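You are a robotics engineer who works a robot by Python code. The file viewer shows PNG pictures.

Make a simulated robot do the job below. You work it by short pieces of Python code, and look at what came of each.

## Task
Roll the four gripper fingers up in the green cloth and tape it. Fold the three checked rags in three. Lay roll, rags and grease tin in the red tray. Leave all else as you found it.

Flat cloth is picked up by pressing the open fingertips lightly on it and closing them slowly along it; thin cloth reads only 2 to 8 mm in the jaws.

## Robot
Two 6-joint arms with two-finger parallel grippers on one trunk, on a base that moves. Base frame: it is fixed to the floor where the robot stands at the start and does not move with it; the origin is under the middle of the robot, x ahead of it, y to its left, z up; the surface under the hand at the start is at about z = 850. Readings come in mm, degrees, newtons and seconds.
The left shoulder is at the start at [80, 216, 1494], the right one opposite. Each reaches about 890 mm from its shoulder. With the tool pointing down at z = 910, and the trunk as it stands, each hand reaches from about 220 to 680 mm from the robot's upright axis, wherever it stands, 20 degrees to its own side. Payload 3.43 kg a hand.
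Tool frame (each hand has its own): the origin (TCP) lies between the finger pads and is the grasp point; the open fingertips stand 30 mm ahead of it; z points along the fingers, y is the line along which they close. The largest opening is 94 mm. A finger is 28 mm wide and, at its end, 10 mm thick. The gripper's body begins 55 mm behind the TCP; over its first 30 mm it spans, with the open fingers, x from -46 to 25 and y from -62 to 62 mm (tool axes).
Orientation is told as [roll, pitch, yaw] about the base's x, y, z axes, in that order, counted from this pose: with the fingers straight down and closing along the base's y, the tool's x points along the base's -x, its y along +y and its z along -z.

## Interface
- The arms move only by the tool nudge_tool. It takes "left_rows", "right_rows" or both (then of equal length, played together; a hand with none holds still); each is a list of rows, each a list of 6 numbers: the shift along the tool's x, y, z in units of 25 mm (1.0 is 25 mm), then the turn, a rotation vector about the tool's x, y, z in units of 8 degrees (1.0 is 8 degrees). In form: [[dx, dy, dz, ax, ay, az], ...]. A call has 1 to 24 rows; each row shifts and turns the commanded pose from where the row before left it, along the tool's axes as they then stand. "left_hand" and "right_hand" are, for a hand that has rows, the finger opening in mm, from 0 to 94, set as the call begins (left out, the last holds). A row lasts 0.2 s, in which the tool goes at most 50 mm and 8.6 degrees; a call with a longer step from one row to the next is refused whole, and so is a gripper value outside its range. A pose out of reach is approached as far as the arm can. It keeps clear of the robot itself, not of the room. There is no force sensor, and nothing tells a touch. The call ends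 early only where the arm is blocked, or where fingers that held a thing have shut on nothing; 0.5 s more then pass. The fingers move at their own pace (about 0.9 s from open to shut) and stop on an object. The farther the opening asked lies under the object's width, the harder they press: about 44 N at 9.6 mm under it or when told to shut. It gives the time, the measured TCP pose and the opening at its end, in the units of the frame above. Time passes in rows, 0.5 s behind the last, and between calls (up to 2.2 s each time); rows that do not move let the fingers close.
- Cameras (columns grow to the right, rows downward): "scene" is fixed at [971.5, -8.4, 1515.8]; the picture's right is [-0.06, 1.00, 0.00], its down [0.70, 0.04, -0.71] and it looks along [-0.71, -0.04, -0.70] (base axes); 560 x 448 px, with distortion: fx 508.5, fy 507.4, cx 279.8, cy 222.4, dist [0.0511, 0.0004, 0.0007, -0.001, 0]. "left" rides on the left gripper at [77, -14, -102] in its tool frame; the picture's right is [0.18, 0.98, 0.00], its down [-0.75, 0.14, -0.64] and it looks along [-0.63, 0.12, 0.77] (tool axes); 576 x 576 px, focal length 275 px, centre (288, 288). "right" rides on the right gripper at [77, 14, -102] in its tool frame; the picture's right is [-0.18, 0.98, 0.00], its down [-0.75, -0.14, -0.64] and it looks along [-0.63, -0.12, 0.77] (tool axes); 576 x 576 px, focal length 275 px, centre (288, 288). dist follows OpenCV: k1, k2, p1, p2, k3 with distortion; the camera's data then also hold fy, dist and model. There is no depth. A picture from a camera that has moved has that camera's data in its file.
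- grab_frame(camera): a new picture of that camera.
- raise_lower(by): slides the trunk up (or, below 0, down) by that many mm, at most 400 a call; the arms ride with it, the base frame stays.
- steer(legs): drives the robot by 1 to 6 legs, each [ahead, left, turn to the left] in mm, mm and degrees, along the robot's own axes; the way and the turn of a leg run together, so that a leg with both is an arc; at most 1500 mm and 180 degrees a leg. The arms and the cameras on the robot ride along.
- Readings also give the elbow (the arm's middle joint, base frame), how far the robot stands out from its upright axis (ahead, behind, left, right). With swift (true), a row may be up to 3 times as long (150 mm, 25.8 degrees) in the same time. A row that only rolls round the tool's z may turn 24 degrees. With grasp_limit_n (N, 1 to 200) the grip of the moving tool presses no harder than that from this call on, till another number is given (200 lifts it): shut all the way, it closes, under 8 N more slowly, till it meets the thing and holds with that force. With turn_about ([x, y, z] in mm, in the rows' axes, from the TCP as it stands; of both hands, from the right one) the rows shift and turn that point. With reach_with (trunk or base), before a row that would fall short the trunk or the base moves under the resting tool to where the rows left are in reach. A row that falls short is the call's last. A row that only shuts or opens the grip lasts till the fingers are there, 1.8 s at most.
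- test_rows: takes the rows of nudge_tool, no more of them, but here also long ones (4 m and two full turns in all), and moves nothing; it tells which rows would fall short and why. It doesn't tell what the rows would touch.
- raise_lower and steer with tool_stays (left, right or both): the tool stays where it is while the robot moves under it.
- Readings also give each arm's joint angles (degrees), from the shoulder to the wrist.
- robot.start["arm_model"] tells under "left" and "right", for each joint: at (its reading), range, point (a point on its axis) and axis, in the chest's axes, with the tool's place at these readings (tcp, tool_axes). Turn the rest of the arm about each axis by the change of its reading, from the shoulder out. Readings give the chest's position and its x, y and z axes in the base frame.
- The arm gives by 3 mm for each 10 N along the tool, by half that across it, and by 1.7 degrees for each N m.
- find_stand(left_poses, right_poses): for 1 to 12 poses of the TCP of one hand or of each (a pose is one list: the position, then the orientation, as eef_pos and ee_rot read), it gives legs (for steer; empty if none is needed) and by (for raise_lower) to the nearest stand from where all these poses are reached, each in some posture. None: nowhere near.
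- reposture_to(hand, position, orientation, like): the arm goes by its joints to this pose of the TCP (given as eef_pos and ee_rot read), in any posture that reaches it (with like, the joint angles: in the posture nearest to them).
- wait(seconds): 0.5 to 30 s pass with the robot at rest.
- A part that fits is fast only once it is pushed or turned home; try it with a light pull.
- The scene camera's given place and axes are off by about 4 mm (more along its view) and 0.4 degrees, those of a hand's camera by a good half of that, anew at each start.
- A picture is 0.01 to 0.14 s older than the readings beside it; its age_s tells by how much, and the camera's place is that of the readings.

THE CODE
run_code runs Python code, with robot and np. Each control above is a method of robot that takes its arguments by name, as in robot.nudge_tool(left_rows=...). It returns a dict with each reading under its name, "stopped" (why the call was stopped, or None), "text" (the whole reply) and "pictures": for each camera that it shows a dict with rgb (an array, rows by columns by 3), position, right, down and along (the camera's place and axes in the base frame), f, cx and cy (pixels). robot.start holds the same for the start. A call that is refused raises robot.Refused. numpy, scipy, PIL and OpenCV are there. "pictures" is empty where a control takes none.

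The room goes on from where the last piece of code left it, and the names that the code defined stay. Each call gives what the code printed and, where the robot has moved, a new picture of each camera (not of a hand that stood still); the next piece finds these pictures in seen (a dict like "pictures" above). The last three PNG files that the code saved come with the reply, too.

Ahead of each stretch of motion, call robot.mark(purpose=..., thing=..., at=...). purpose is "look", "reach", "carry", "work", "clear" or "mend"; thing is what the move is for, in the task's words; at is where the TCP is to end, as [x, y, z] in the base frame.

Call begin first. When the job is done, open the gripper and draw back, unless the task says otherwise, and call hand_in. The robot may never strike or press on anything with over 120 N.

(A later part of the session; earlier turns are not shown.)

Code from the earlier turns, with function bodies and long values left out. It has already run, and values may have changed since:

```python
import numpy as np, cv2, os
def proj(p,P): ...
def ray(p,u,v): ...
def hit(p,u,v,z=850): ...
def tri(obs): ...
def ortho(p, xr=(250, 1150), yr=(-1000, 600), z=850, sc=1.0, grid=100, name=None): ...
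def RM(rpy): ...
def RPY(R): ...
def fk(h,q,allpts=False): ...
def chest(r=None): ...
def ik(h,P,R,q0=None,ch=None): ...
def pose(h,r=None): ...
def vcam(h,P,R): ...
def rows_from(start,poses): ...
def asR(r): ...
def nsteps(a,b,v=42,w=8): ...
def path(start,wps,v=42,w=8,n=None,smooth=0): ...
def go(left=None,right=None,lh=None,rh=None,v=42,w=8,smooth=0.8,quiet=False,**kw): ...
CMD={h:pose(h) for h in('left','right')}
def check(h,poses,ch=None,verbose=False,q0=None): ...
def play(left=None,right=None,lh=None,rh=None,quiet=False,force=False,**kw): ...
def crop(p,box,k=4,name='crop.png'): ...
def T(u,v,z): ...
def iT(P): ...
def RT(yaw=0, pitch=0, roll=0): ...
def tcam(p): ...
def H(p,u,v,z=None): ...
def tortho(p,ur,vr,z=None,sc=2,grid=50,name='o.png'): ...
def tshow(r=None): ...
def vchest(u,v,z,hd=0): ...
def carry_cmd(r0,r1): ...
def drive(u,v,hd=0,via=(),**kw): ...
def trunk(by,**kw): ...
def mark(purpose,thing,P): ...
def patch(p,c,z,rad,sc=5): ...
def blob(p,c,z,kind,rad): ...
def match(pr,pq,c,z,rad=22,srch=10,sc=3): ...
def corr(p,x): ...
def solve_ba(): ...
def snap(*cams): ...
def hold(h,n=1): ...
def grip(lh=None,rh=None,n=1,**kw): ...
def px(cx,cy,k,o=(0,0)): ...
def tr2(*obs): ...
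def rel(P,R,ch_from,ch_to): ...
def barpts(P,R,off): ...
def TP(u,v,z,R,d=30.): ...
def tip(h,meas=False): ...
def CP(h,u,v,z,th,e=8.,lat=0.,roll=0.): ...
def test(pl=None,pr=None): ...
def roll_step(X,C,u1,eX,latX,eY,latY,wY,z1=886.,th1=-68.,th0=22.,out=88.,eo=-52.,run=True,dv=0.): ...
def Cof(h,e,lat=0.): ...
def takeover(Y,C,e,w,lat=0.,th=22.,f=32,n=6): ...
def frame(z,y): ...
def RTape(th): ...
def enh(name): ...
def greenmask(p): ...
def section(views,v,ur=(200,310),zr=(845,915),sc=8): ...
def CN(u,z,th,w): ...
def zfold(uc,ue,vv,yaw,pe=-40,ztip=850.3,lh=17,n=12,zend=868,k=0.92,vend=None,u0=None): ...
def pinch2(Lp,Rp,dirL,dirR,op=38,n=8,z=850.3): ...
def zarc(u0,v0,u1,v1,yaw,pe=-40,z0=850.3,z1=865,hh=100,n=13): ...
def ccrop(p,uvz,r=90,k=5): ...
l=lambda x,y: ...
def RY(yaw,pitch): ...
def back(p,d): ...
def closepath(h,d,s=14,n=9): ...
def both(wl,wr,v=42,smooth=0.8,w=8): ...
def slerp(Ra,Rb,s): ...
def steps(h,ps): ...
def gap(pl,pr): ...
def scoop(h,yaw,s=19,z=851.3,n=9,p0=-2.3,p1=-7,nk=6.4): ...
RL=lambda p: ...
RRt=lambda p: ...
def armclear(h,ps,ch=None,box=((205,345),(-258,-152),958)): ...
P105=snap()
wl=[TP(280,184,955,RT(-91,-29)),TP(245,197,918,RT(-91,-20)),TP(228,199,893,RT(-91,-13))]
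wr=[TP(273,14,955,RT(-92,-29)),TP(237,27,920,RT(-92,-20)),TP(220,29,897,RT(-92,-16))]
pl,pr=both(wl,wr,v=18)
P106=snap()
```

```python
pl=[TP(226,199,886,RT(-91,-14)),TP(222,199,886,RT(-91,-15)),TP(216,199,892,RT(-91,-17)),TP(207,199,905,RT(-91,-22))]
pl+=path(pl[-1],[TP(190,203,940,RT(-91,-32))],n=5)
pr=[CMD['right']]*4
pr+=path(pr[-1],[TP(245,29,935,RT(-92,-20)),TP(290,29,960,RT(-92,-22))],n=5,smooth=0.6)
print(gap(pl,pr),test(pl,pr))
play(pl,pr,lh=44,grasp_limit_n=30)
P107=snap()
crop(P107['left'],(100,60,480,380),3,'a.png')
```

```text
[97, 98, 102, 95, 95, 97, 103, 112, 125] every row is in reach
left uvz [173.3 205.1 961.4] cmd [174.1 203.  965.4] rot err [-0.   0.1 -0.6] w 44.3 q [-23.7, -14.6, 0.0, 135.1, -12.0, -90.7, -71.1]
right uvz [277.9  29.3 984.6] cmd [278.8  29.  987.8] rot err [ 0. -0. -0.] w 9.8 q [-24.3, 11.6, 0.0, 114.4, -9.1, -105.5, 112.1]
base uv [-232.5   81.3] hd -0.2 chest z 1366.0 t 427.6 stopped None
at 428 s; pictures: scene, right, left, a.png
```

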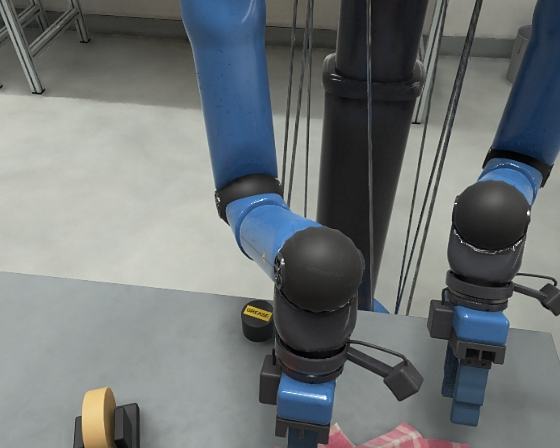

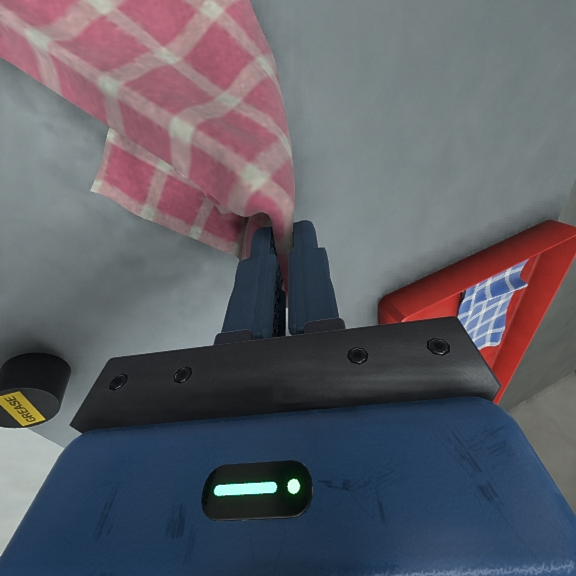

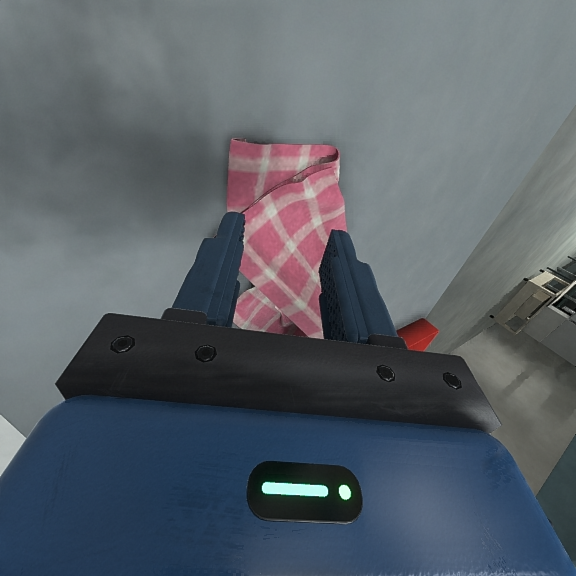

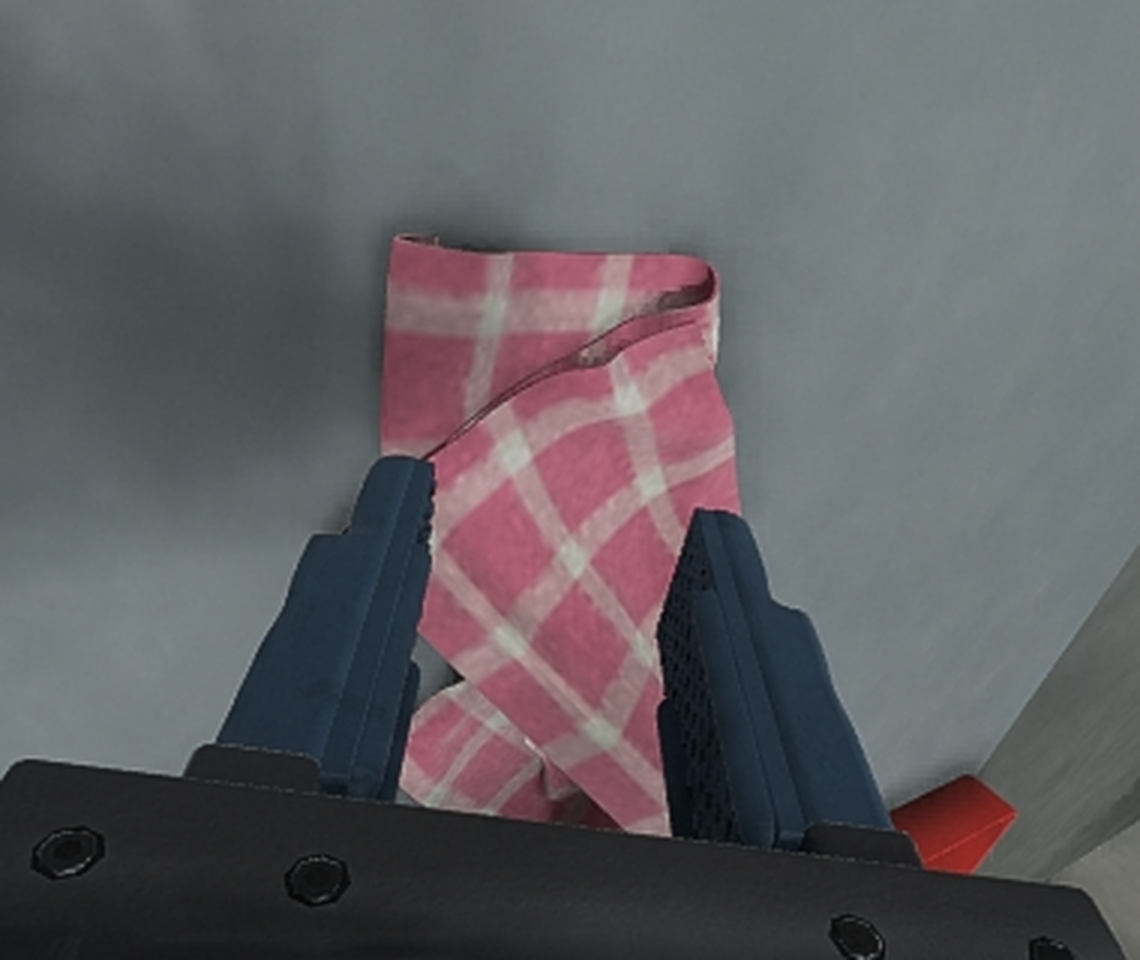

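```python
tortho(P107['left'],(120,360),(20,280),z=854,sc=4,grid=20,name='o1.png')
tortho(P107['right'],(120,360),(-40,220),z=854,sc=4,grid=20,name='o2.png')
crop(P107['scene'],(310,390,490,448),6,'b.png')
```

```text
at 428 s; pictures: o1.png, o2.png, b.png
```

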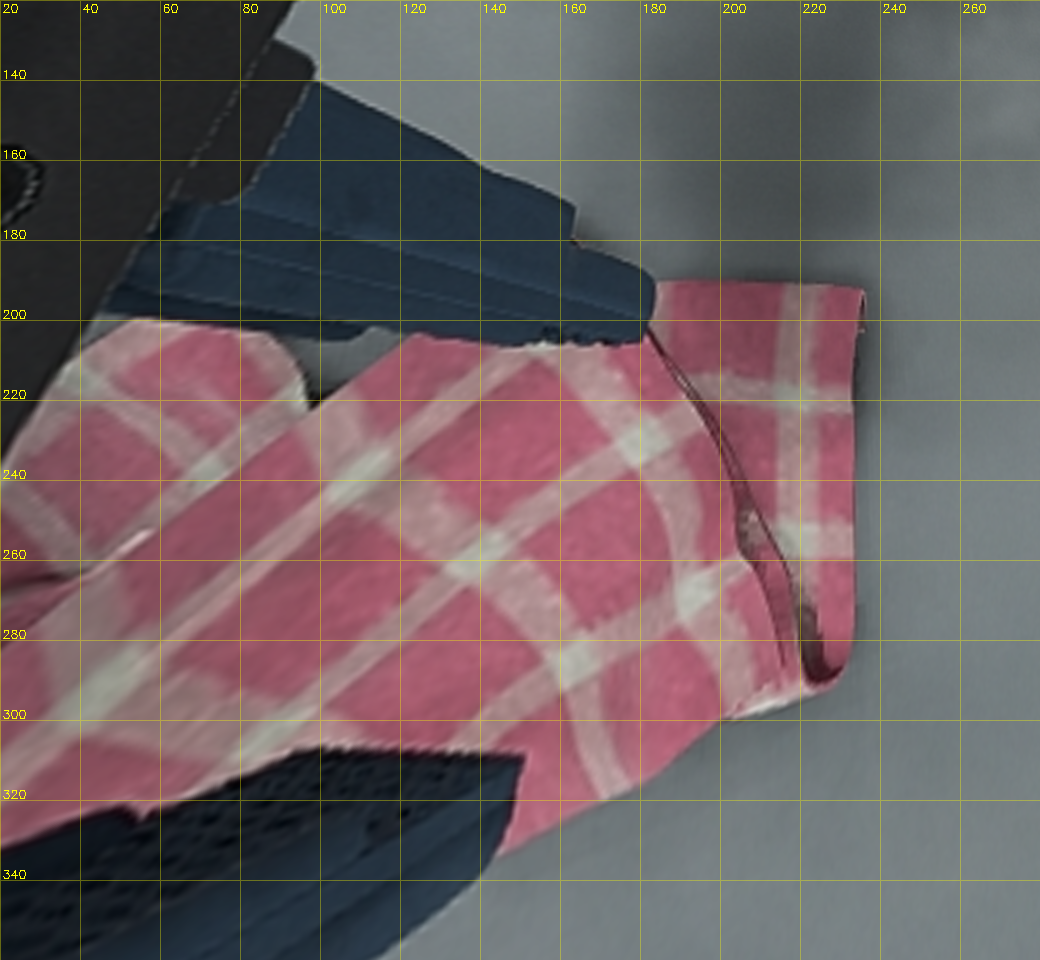

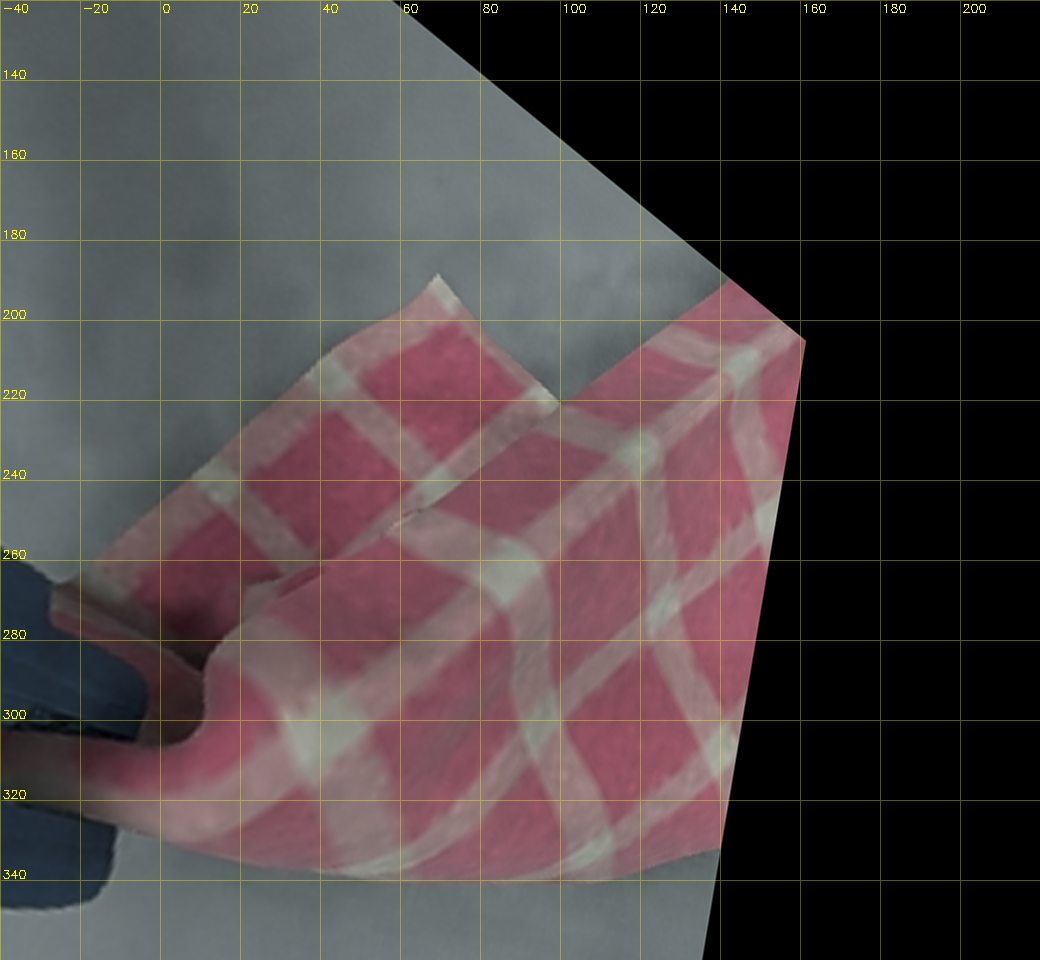

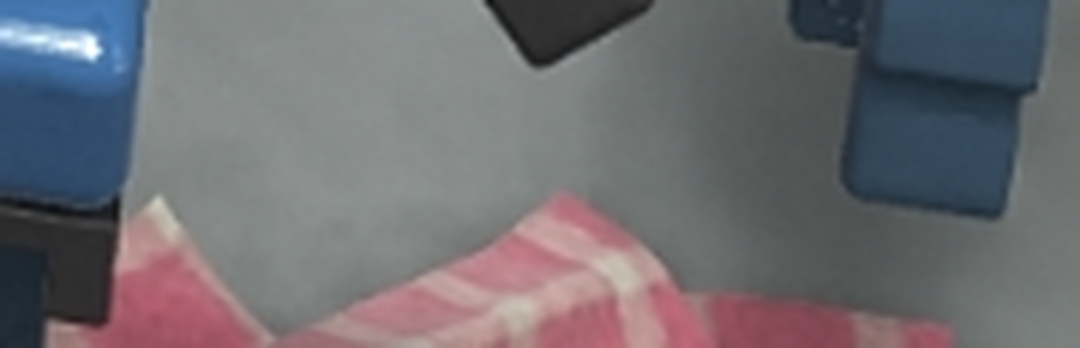

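```python
wr=[TP(215,18,940,RT(-92,-22)),TP(160,8,905,RT(-92,-21)),TP(132,4,876,RT(-92,-20))]
wl=[TP(165,185,925,RT(-90,-20))]
pl,pr=both(wl,wr,v=26)
print(gap(pl,pr),check('left',pl),check('right',pr),test(pl,pr))
play(pl,pr,lh=40)
P108=snap()
tortho(P108['left'],(80,320),(20,280),z=854,sc=4,grid=20,name='o1.png')
tortho(P108['right'],(80,320),(-60,200),z=854,sc=4,grid=20,name='o2.png')
tortho(P108['scene'],(60,240),(-60,260),z=854,sc=3,grid=20,name='b.png')
```

```text
[114, 106, 102, 103, 107, 105, 105, 107] (0, np.float64(10.0), array([ -26.1,   -9.3,    0. ,  132.5,   -9. , -105. ,  -67.5])) (0, np.float64(8.9), array([-33.2, -15.7,   0. , 128.6, -10.8, -95.8, 122.3])) every row is in reach
left uvz [153.9 187.3 949. ] cmd [154.7 185.  953.2] rot err [ 0.   0.  -0.5] w 40.3 q [-25.7, -10.0, 0.0, 132.4, -8.7, -104.0, -68.2]
right uvz [120.8   4.6 900.8] cmd [121.7   4.  904.2] rot err [-0.1 -0.  -0. ] w 9.8 q [-33.5, -16.0, 0.0, 128.2, -11.0, -95.3, 122.8]
base uv [-232.5   81.3] hd -0.2 chest z 1366.0 t 429.9 stopped None
at 430 s; pictures: scene, right, left, o1.png, o2.png, b.png
```

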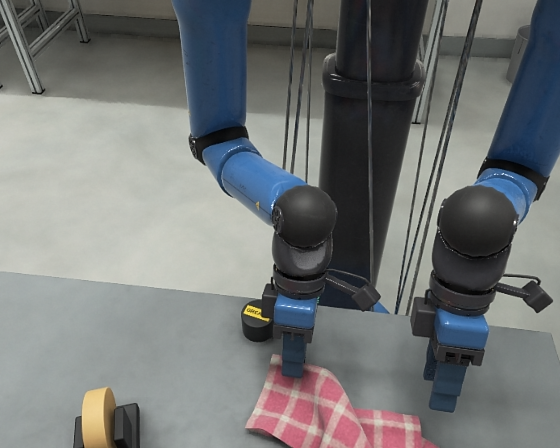

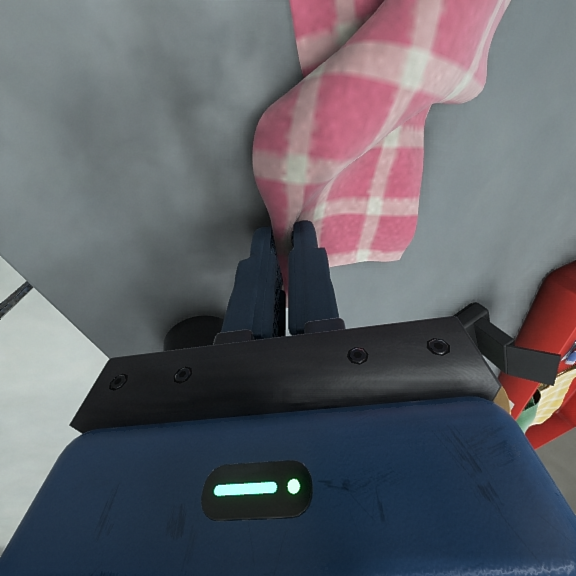

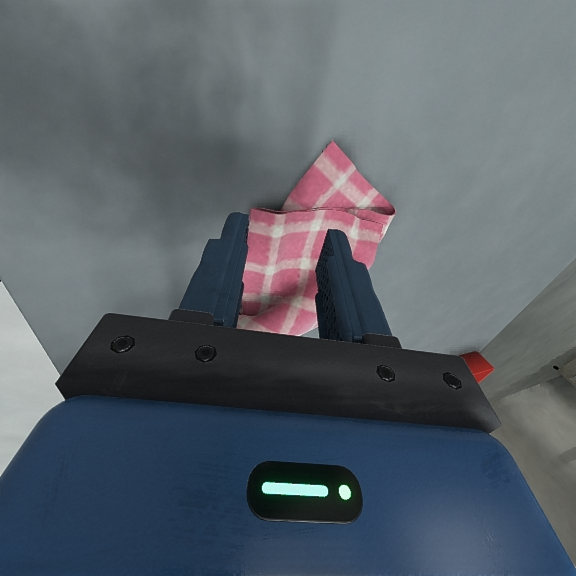

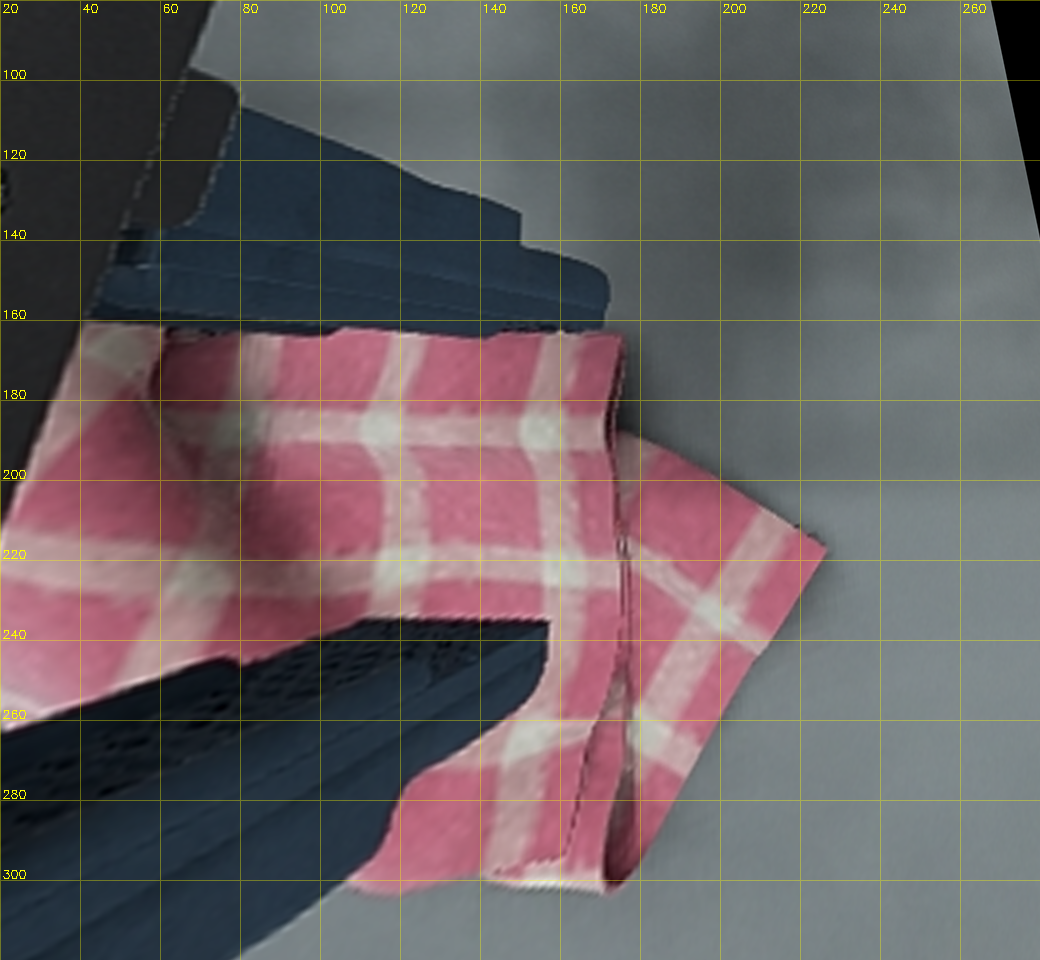

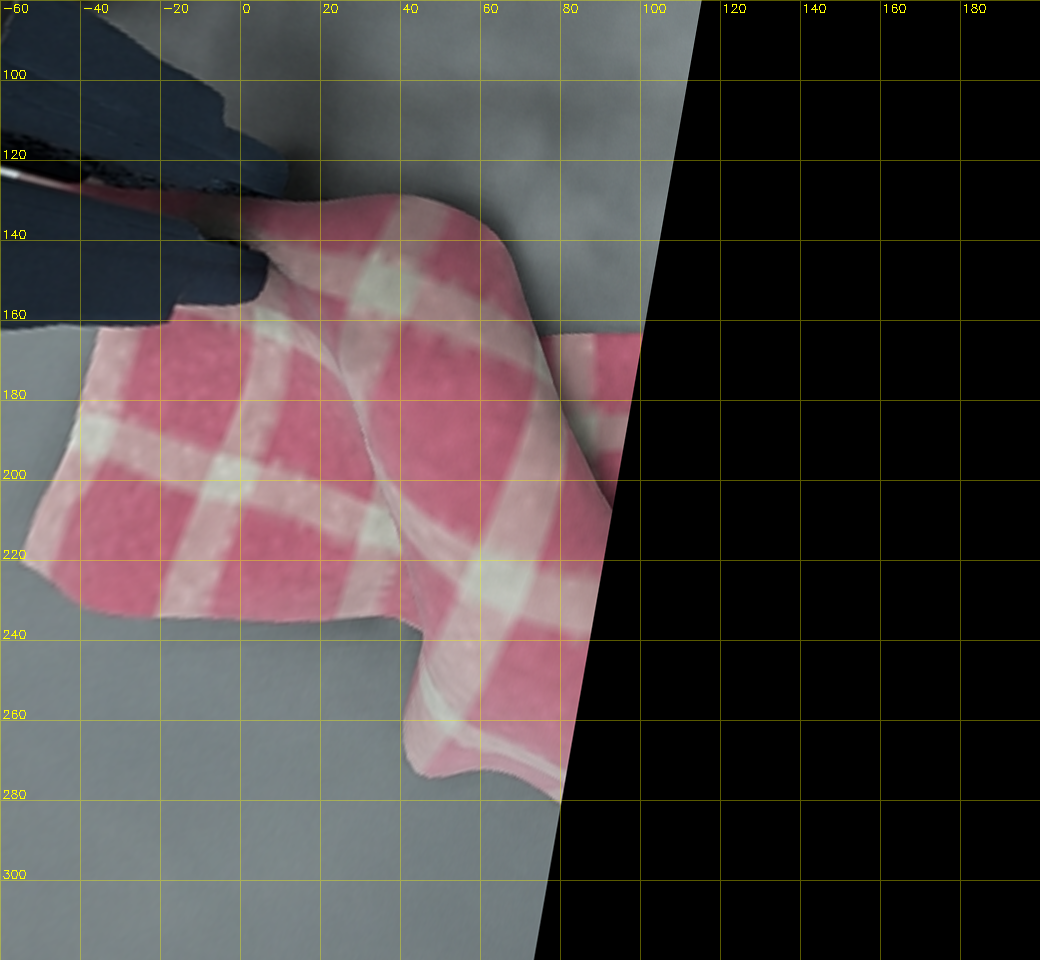

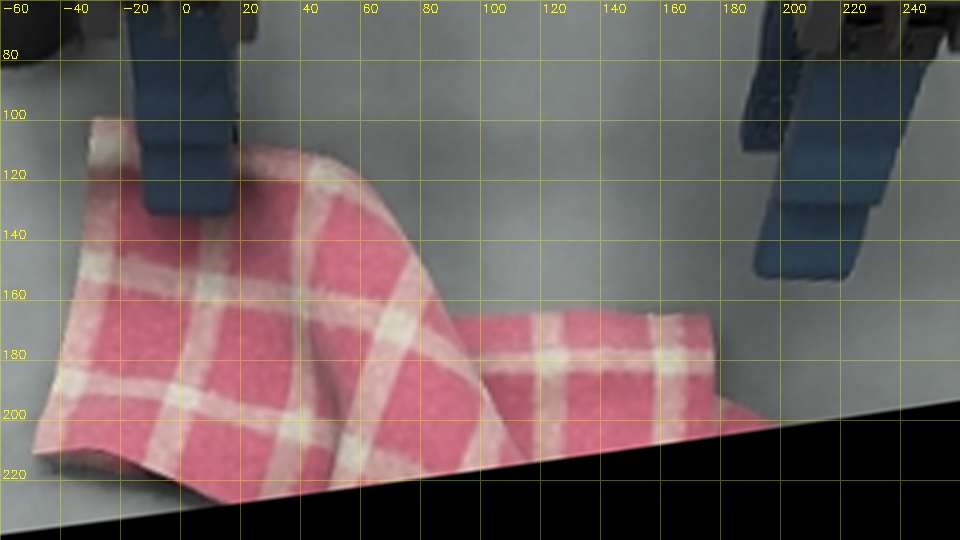

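```python
R=RT(-90,-22)
pl=path(CMD['left'],[TP(188,165,885,R),(*TP(190,164,869,R),14),(*TP(190,164,861.5,R),5)],smooth=0.4)
n1=len(pl)
pl2=path(pl[-1],[TP(150,173,861.5,R)],v=10)
print(gap(pl+pl2,[CMD['right']]*len(pl+pl2)),check('left',pl+pl2),test(pl+pl2,None))
play(pl,None,lh=31)
print(tip('left',True))
play(pl2,None)
P109=snap()
tortho(P109['left'],(80,320),(40,280),z=854,sc=4,grid=20,name='o1.png')
crop(P109['left'],(170,90,410,330),4,'a.png')
```

```text
[97, 91, 88, 87, 87, 88, 89, 92, 94] (0, np.float64(17.7), array([-30.9, -15.6,   0. , 125.3, -11.1, -90.6, -61. ])) every row is in reach
left uvz [177.5 166.  888.9] cmd [178.8 164.  889.3] rot err [-0.1 -0.2 -0.4] w 29.8 q [-28.0, -9.6, 0.0, 120.0, -10.0, -90.5, -64.1]
right uvz [120.2   4.8 901.1] cmd [121.7   4.  904.2] rot err [-0.1 -0.  -0. ] w 9.8 q [-33.5, -16.0, 0.0, 128.2, -10.9, -95.3, 122.8]
base uv [-232.5   81.3] hd -0.2 chest z 1366.1 t 431.4 stopped None
[188.82189566 165.87830129 861.12392476]
left uvz [139.1 174.9 888.9] cmd [138.8 173.  889.3] rot err [-0.2 -0.5 -0.5] w 29.5 q [-30.4, -16.0, 0.0, 125.4, -10.9, -89.7, -61.7]
right uvz [120.4   4.8 901.1] cmd [121.7   4.  904.2] rot err [-0.1 -0.  -0. ] w 9.8 q [-33.5, -15.9, 0.0, 128.2, -10.9, -95.4, 122.8]
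base uv [-232.5   81.3] hd -0.2 chest z 1366.0 t 432.7 stopped None
at 433 s; pictures: scene, left, o1.png, a.png
```

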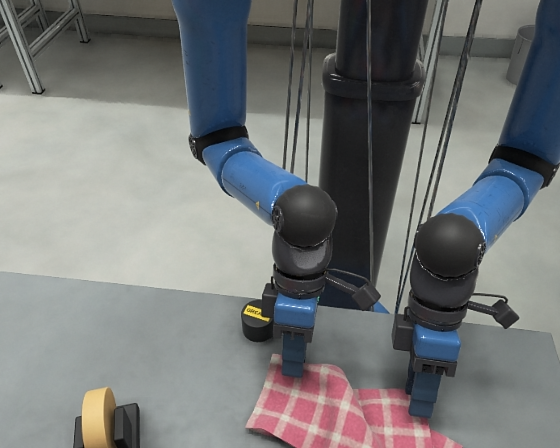

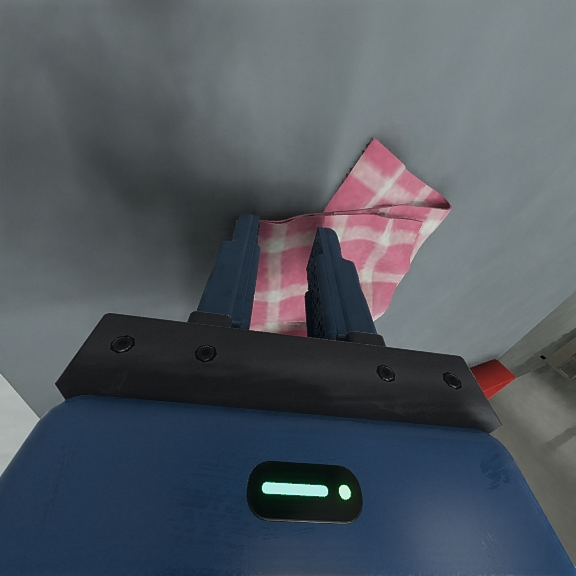

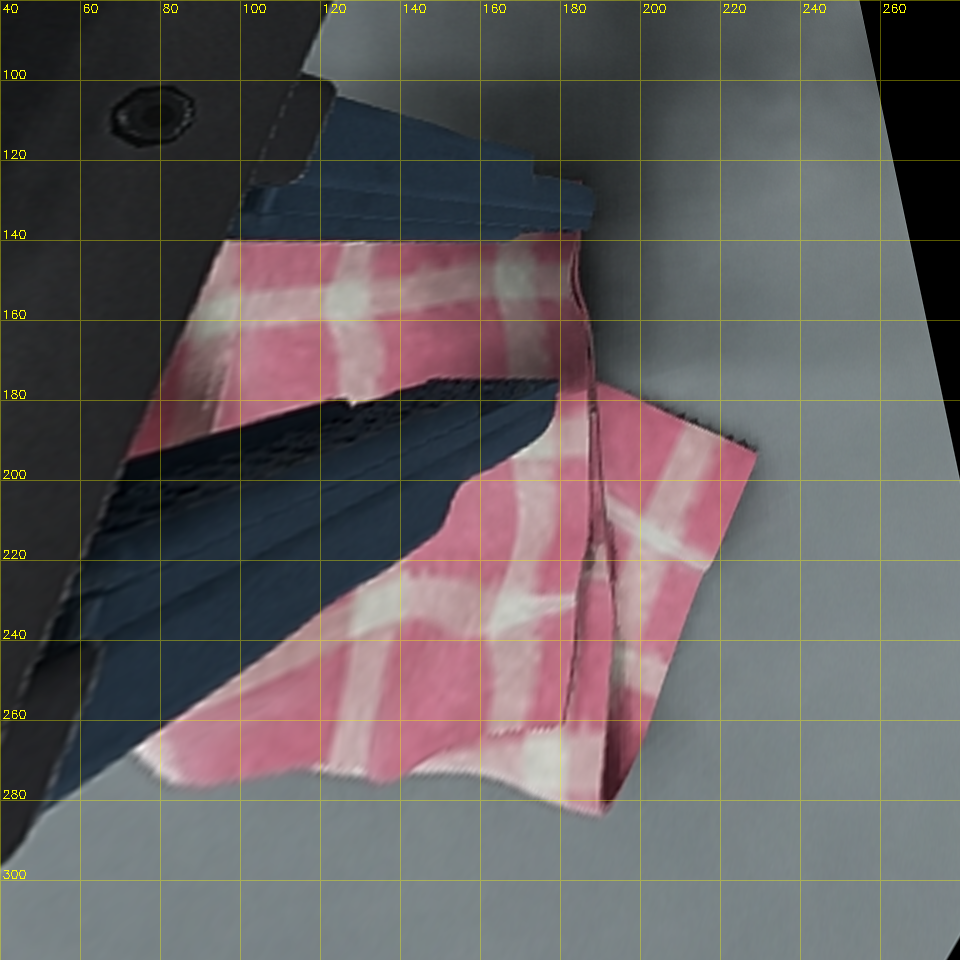

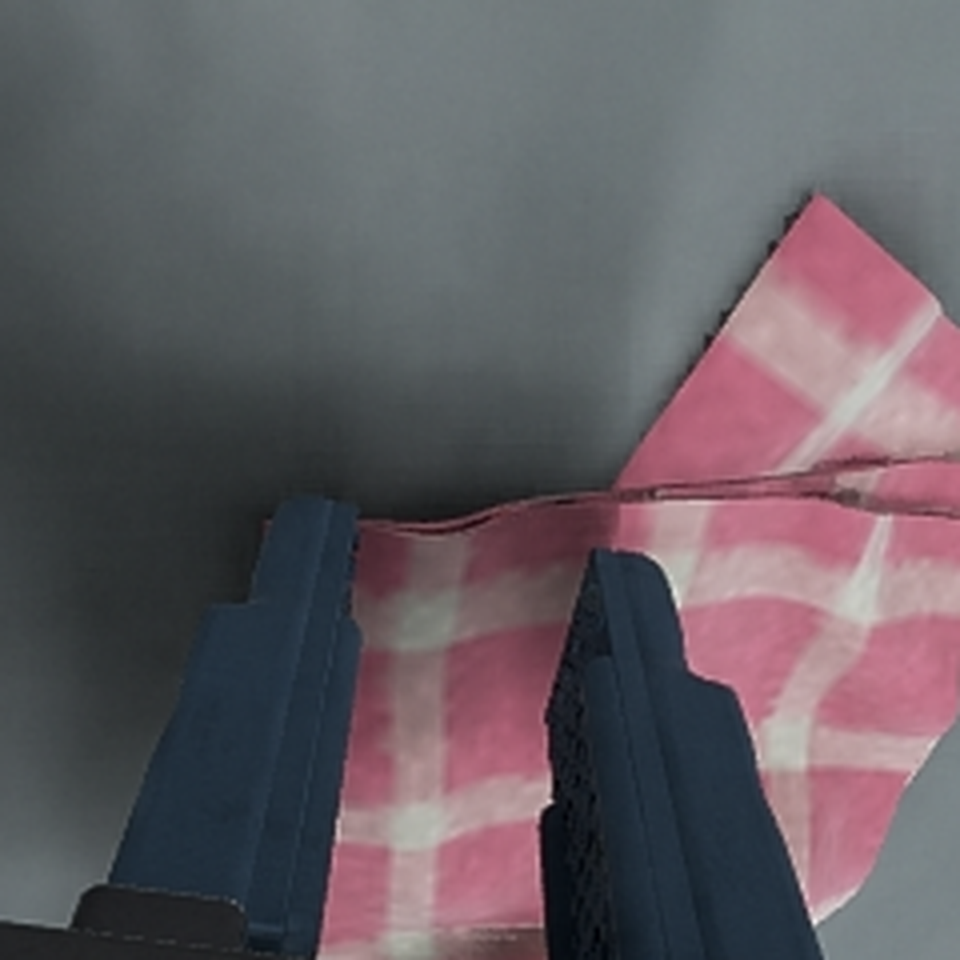

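```python
pl=[]
for k in(0.25,0.55,0.85,1.0):
    th=np.radians(22-21*k); uc=129.5-8*k
    pl.append(TP(uc+20.5*np.cos(th),173,853.3+20.5*np.sin(th)*0.98,RT(-90,-np.degrees(th))))
print(check('left',pl),test(pl,None))
play(pl,None)
play(closepath('left',(1,0),6,n=8),None,lh=0,grasp_limit_n=30)
P110=snap('left')
crop(P110['left'],(170,90,410,330),4,'a.png')
```

```text
(0, np.float64(3.6), array([ -23.8,   -4.2,    0. ,  116.6,   -0.4, -111.4,  -66.2])) every row is in reach
left uvz [142.3 175.2 882.9] cmd [141.5 173.  883.6] rot err [-0.1 -0.3 -0.4] w 30.2 q [-23.4, -4.6, 0.0, 116.8, -0.4, -111.0, -67.0]
right uvz [120.8   4.7 901.1] cmd [121.7   4.  904.2] rot err [-0.1 -0.  -0. ] w 9.8 q [-33.5, -15.9, 0.0, 128.3, -10.9, -95.4, 122.8]
base uv [-232.5   81.3] hd -0.2 chest z 1366.1 t 434.0 stopped None
left uvz [145.9 175.  883. ] cmd [147.5 173.  883.6] rot err [-0.1 -0.3 -0.4] w 4.9 q [-23.2, -3.9, 0.0, 116.1, -0.4, -111.0, -67.2]
right uvz [120.2   4.7 901.3] cmd [121.7   4.  904.2] rot err [-0.1 -0.  -0. ] w 9.8 q [-33.5, -15.9, 0.0, 128.3, -10.9, -95.4, 122.8]
base uv [-232.5   81.3] hd -0.2 chest z 1366.0 t 437.3 stopped None
at 438 s; pictures: scene, left, a.png
```

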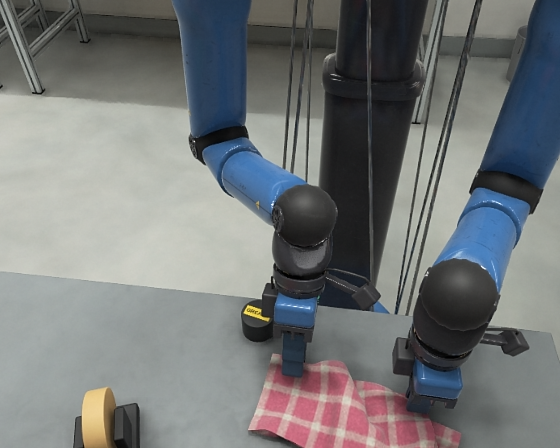

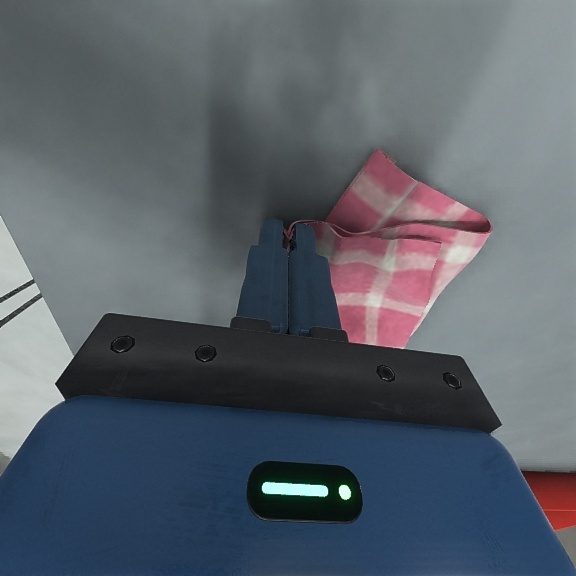

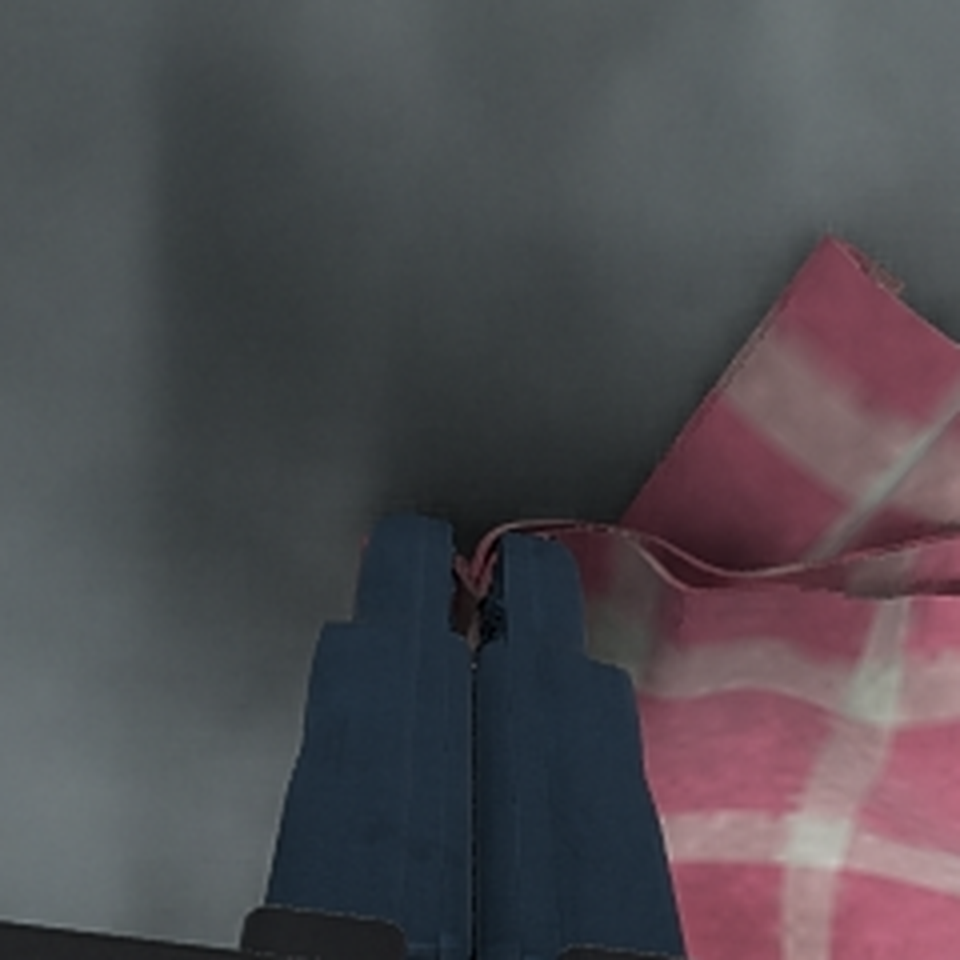

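```python
mark('carry','pink checked rag',TP(468,-195,868,RT(-90,-20))[0])
wl=[(*TP(149,174,866,RT(-90,-7)),8),TP(165,186,915,RT(-90,-22)),TP(235,198,1000,RT(-90,-38))]
wr=[(*TP(135,4,879,RT(-92,-20)),8),TP(160,-2,915,RT(-91,-24)),TP(235,-8,1000,RT(-90,-38))]
pl,pr=both(wl,wr,v=28,smooth=0.6)
print(check('left',pl),check('right',pr),test(pl,pr))
play(pl,pr)
P111=snap()
```

```text
(0, np.float64(5.5), array([-23. ,  -5.4,   0. , 137. , -14.1, -95.7, -72.8])) (0, np.float64(11.3), array([-26.5,  -4.2,   0. , 135.7, -15.9, -96.3, 109.5])) every row is in reach
left uvz [ 215.9  200.1 1019.7] cmd [ 216.5  198.  1023.6] rot err [-0.2  0.  -0.4] w 4.8 q [-22.5, -6.3, 0.0, 137.2, -13.4, -94.8, -73.2]
right uvz [ 215.8   -6.9 1019.4] cmd [ 216.5   -8.  1023.6] rot err [ 0.1  0.1 -0.1] w 9.8 q [-26.9, -4.7, 0.0, 135.6, -16.1, -95.8, 110.1]
base uv [-232.5   81.3] hd -0.2 chest z 1366.0 t 440.1 stopped None
at 442 s; pictures: scene, right, left
```

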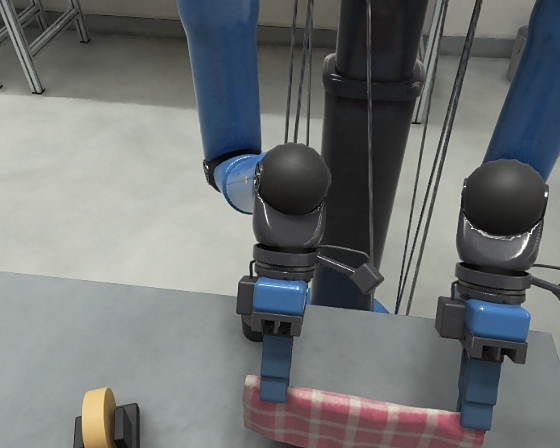

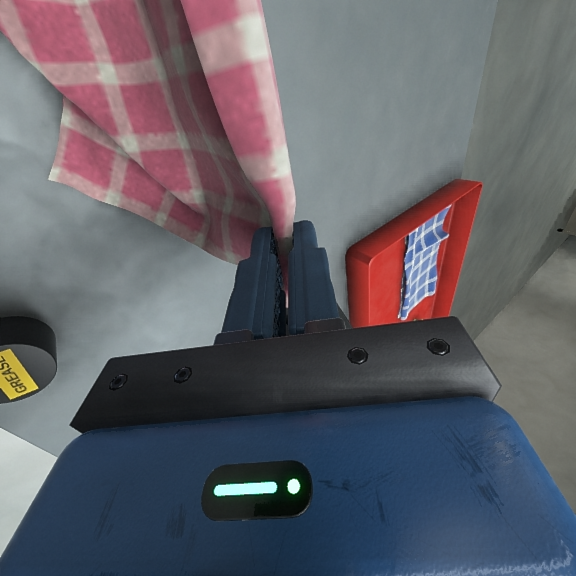

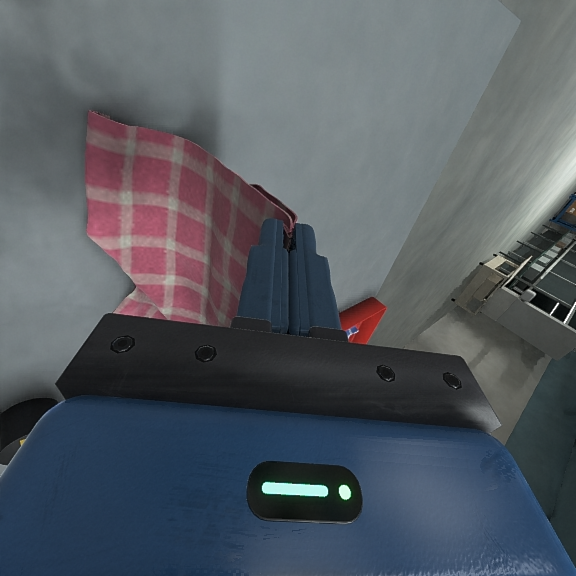

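```python
prof=[(320,1100,-50),(425,1168,-52)]
wl=[TP(u,198,z,RT(-90,p)) for (u,z,p) in prof]; wr=[TP(u,-9,z,RT(-90,p)) for (u,z,p) in prof]
pl,pr=both(wl,wr,v=36)
t=test(pl,pr); print(len(pl),check('left',pl),check('right',pr),t)
play(pl,pr)
P112=snap('left','right')
crop(P112['left'],(60,40,360,340),3,'a.png')
```

```text
7 (0, np.float64(9.8), array([-14.7,  28.2,   0. , 119.4, -11.8, -96.4, -82.1])) (0, np.float64(11.1), array([-17.1,  28.8,   0. , 118.3, -13.4, -96.1,  99.2])) every row is in reach
left uvz [ 400.   198.1 1182.8] cmd [ 401.4  198.  1186.5] rot err [ 0.1 -0.  -0.5] w 4.5 q [-14.6, 27.6, 0.0, 119.6, -11.3, -96.0, -82.4]
right uvz [ 399.7   -8.8 1183.3] cmd [ 401.4   -9.  1186.5] rot err [ 0.2  0.1 -0.3] w 9.4 q [-17.3, 28.3, 0.0, 118.4, -13.6, -96.0, 99.7]
base uv [-232.5   81.3] hd -0.2 chest z 1366.0 t 447.1 stopped None
at 448 s; pictures: scene, right, left, a.png
```

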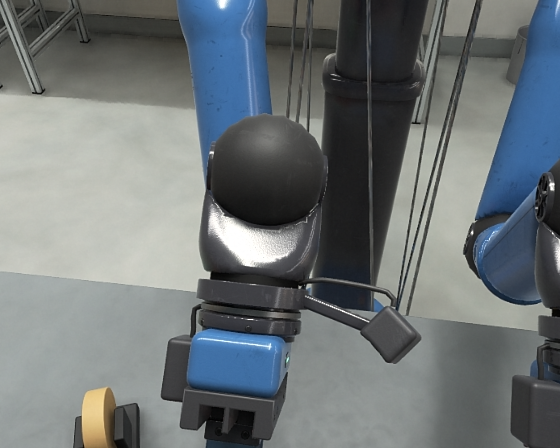

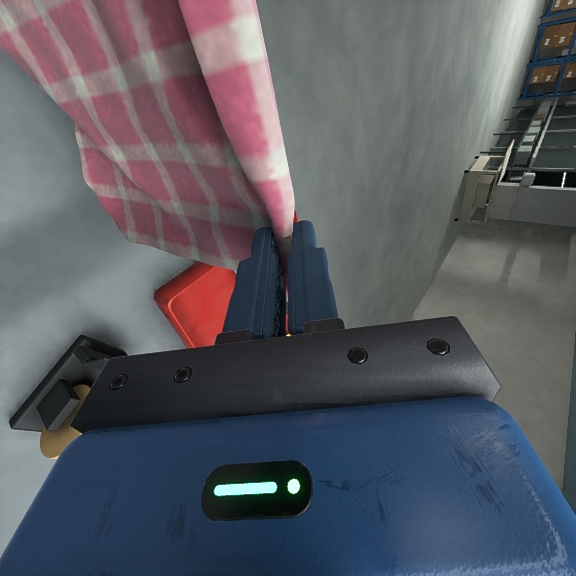

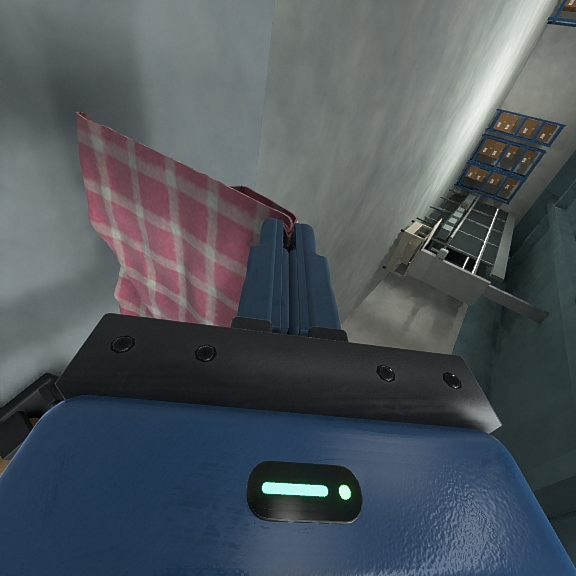

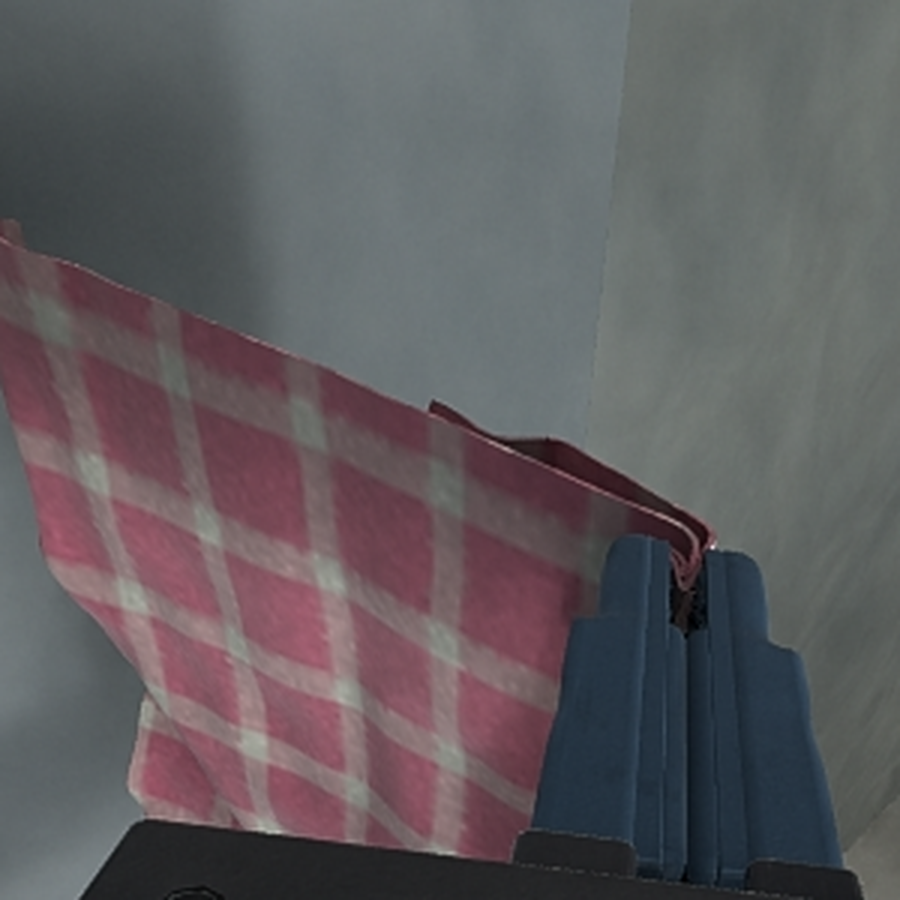

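```python
print(tr2((P112['left'],(113,296)),(P112['right'],(86,186))))
for z in(945,960,975): print(z,H(P112['left'],77,118,z).round(),H(P112['left'],91,225,z).round(),H(P112['right'],127,241,z).round(),H(P112['right'],86,186,z).round(),H(P112['right'],76,135,z).round())
drive(-194,-312,0)
P113=snap('left','right')
for z in(945,960,975): print(z,H(P113['left'],77,118,z).round())
```

```text
(array([405.1,  17.3, 947.9]), array([0.2, 0.2]))
945 [419. 206. 945.] [406. 112. 945.] [410. -44. 945.] [406.  17. 945.] [422.  55. 945.]
960 [414. 210. 960.] [401. 121. 960.] [406. -39. 960.] [402.  19. 960.] [418.  56. 960.]
975 [408. 213. 975.] [396. 129. 975.] [402. -33. 975.] [399.  22. 975.] [414.  56. 975.]
[[39.895253751792005, -393.1638393145163, 0.0]]
left uvz [ 438.6 -198.9 1182. ] cmd [ 440.1 -199.1 1185.8] rot err [ 0.1 -0.1 -0.5] w 4.5 q [-14.6, 27.5, 0.0, 119.7, -11.3, -96.0, -82.4]
right uvz [ 438.7 -405.8 1182.4] cmd [ 440.1 -406.2 1186.2] rot err [ 0.2  0.1 -0.3] w 9.4 q [-17.3, 28.3, 0.0, 118.3, -13.6, -95.9, 99.7]
base uv [-193.4 -316.4] hd 0.0 chest z 1366.0 t 453.7 stopped None
945 [ 457. -195.  945.]
960 [ 452. -191.  960.]
975 [ 446. -188.  975.]
at 455 s; pictures: scene, right, left
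```

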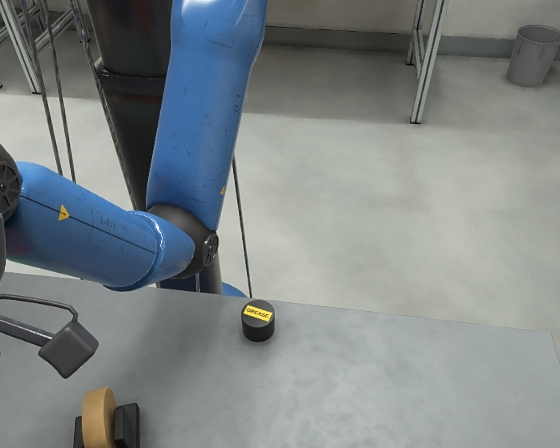

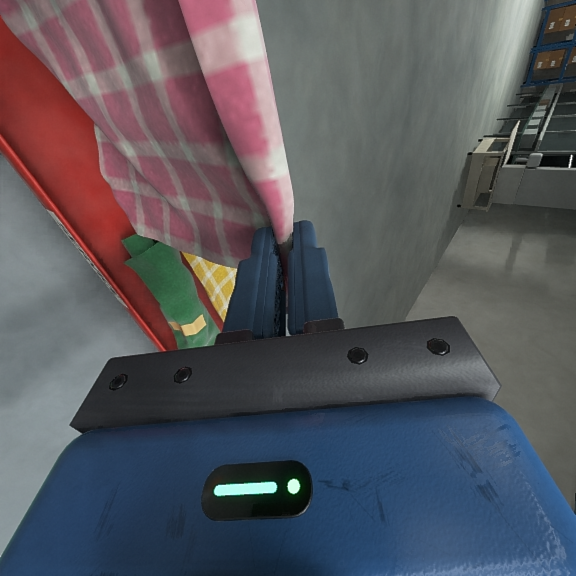

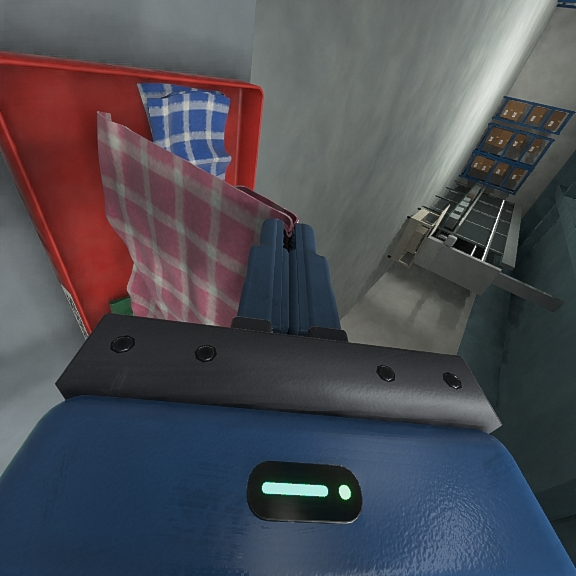

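```python
prof=[(457,1115,-50,20),(455,1074,-47,12),(462,1058,-46,14),(520,1006,-42,24),(576,960,-40,24)]
wl=[(*TP(u,-194,z,RT(-90,p)),v) for (u,z,p,v) in prof]; wr=[(*TP(u,-401,z,RT(-90,p)),v) for (u,z,p,v) in prof]
pl,pr=both(wl,wr,v=26,smooth=0.6)
t=test(pl,pr); print(len(pl),check('left',pl),check('right',pr),armclear('left',pl),t)
if t.startswith('every'):
    play(pl,pr)
    P114=snap('left','right')
    tortho(P114['left'],(400,660),(-500,-140),z=856,sc=2.8,grid=20,name='o1.png')
    tortho(P114['right'],(400,660),(-520,-160),z=856,sc=2.8,grid=20,name='o2.png')
```

```text
14 (0, np.float64(20.4), array([-10.3,  33.8,   0. ,  72.7,  -7.3, -67.1, -79.2])) (0, np.float64(20.7), array([-13.2,  35. ,   0. ,  70.6,  -9. , -66.5, 103.8])) (137, array([ 131., -140., 1087.])) every row is in reach
left uvz [ 554.2 -197.2  980.2] cmd [ 556.7 -194.   983. ] rot err [ 0.3 -0.4 -0.5] w 4.4 q [-10.4, 33.1, 0.0, 73.1, -7.3, -66.4, -79.6]
right uvz [ 554.1 -402.8  979.3] cmd [ 556.7 -401.   983. ] rot err [ 0.2 -0.  -0.2] w 9.5 q [-13.3, 34.5, 0.0, 70.7, -9.2, -66.3, 104.3]
base uv [-193.5 -316.7] hd 0.0 chest z 1366.0 t 462.1 stopped None
at 463 s; pictures: scene, right, left, o1.png, o2.png
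```

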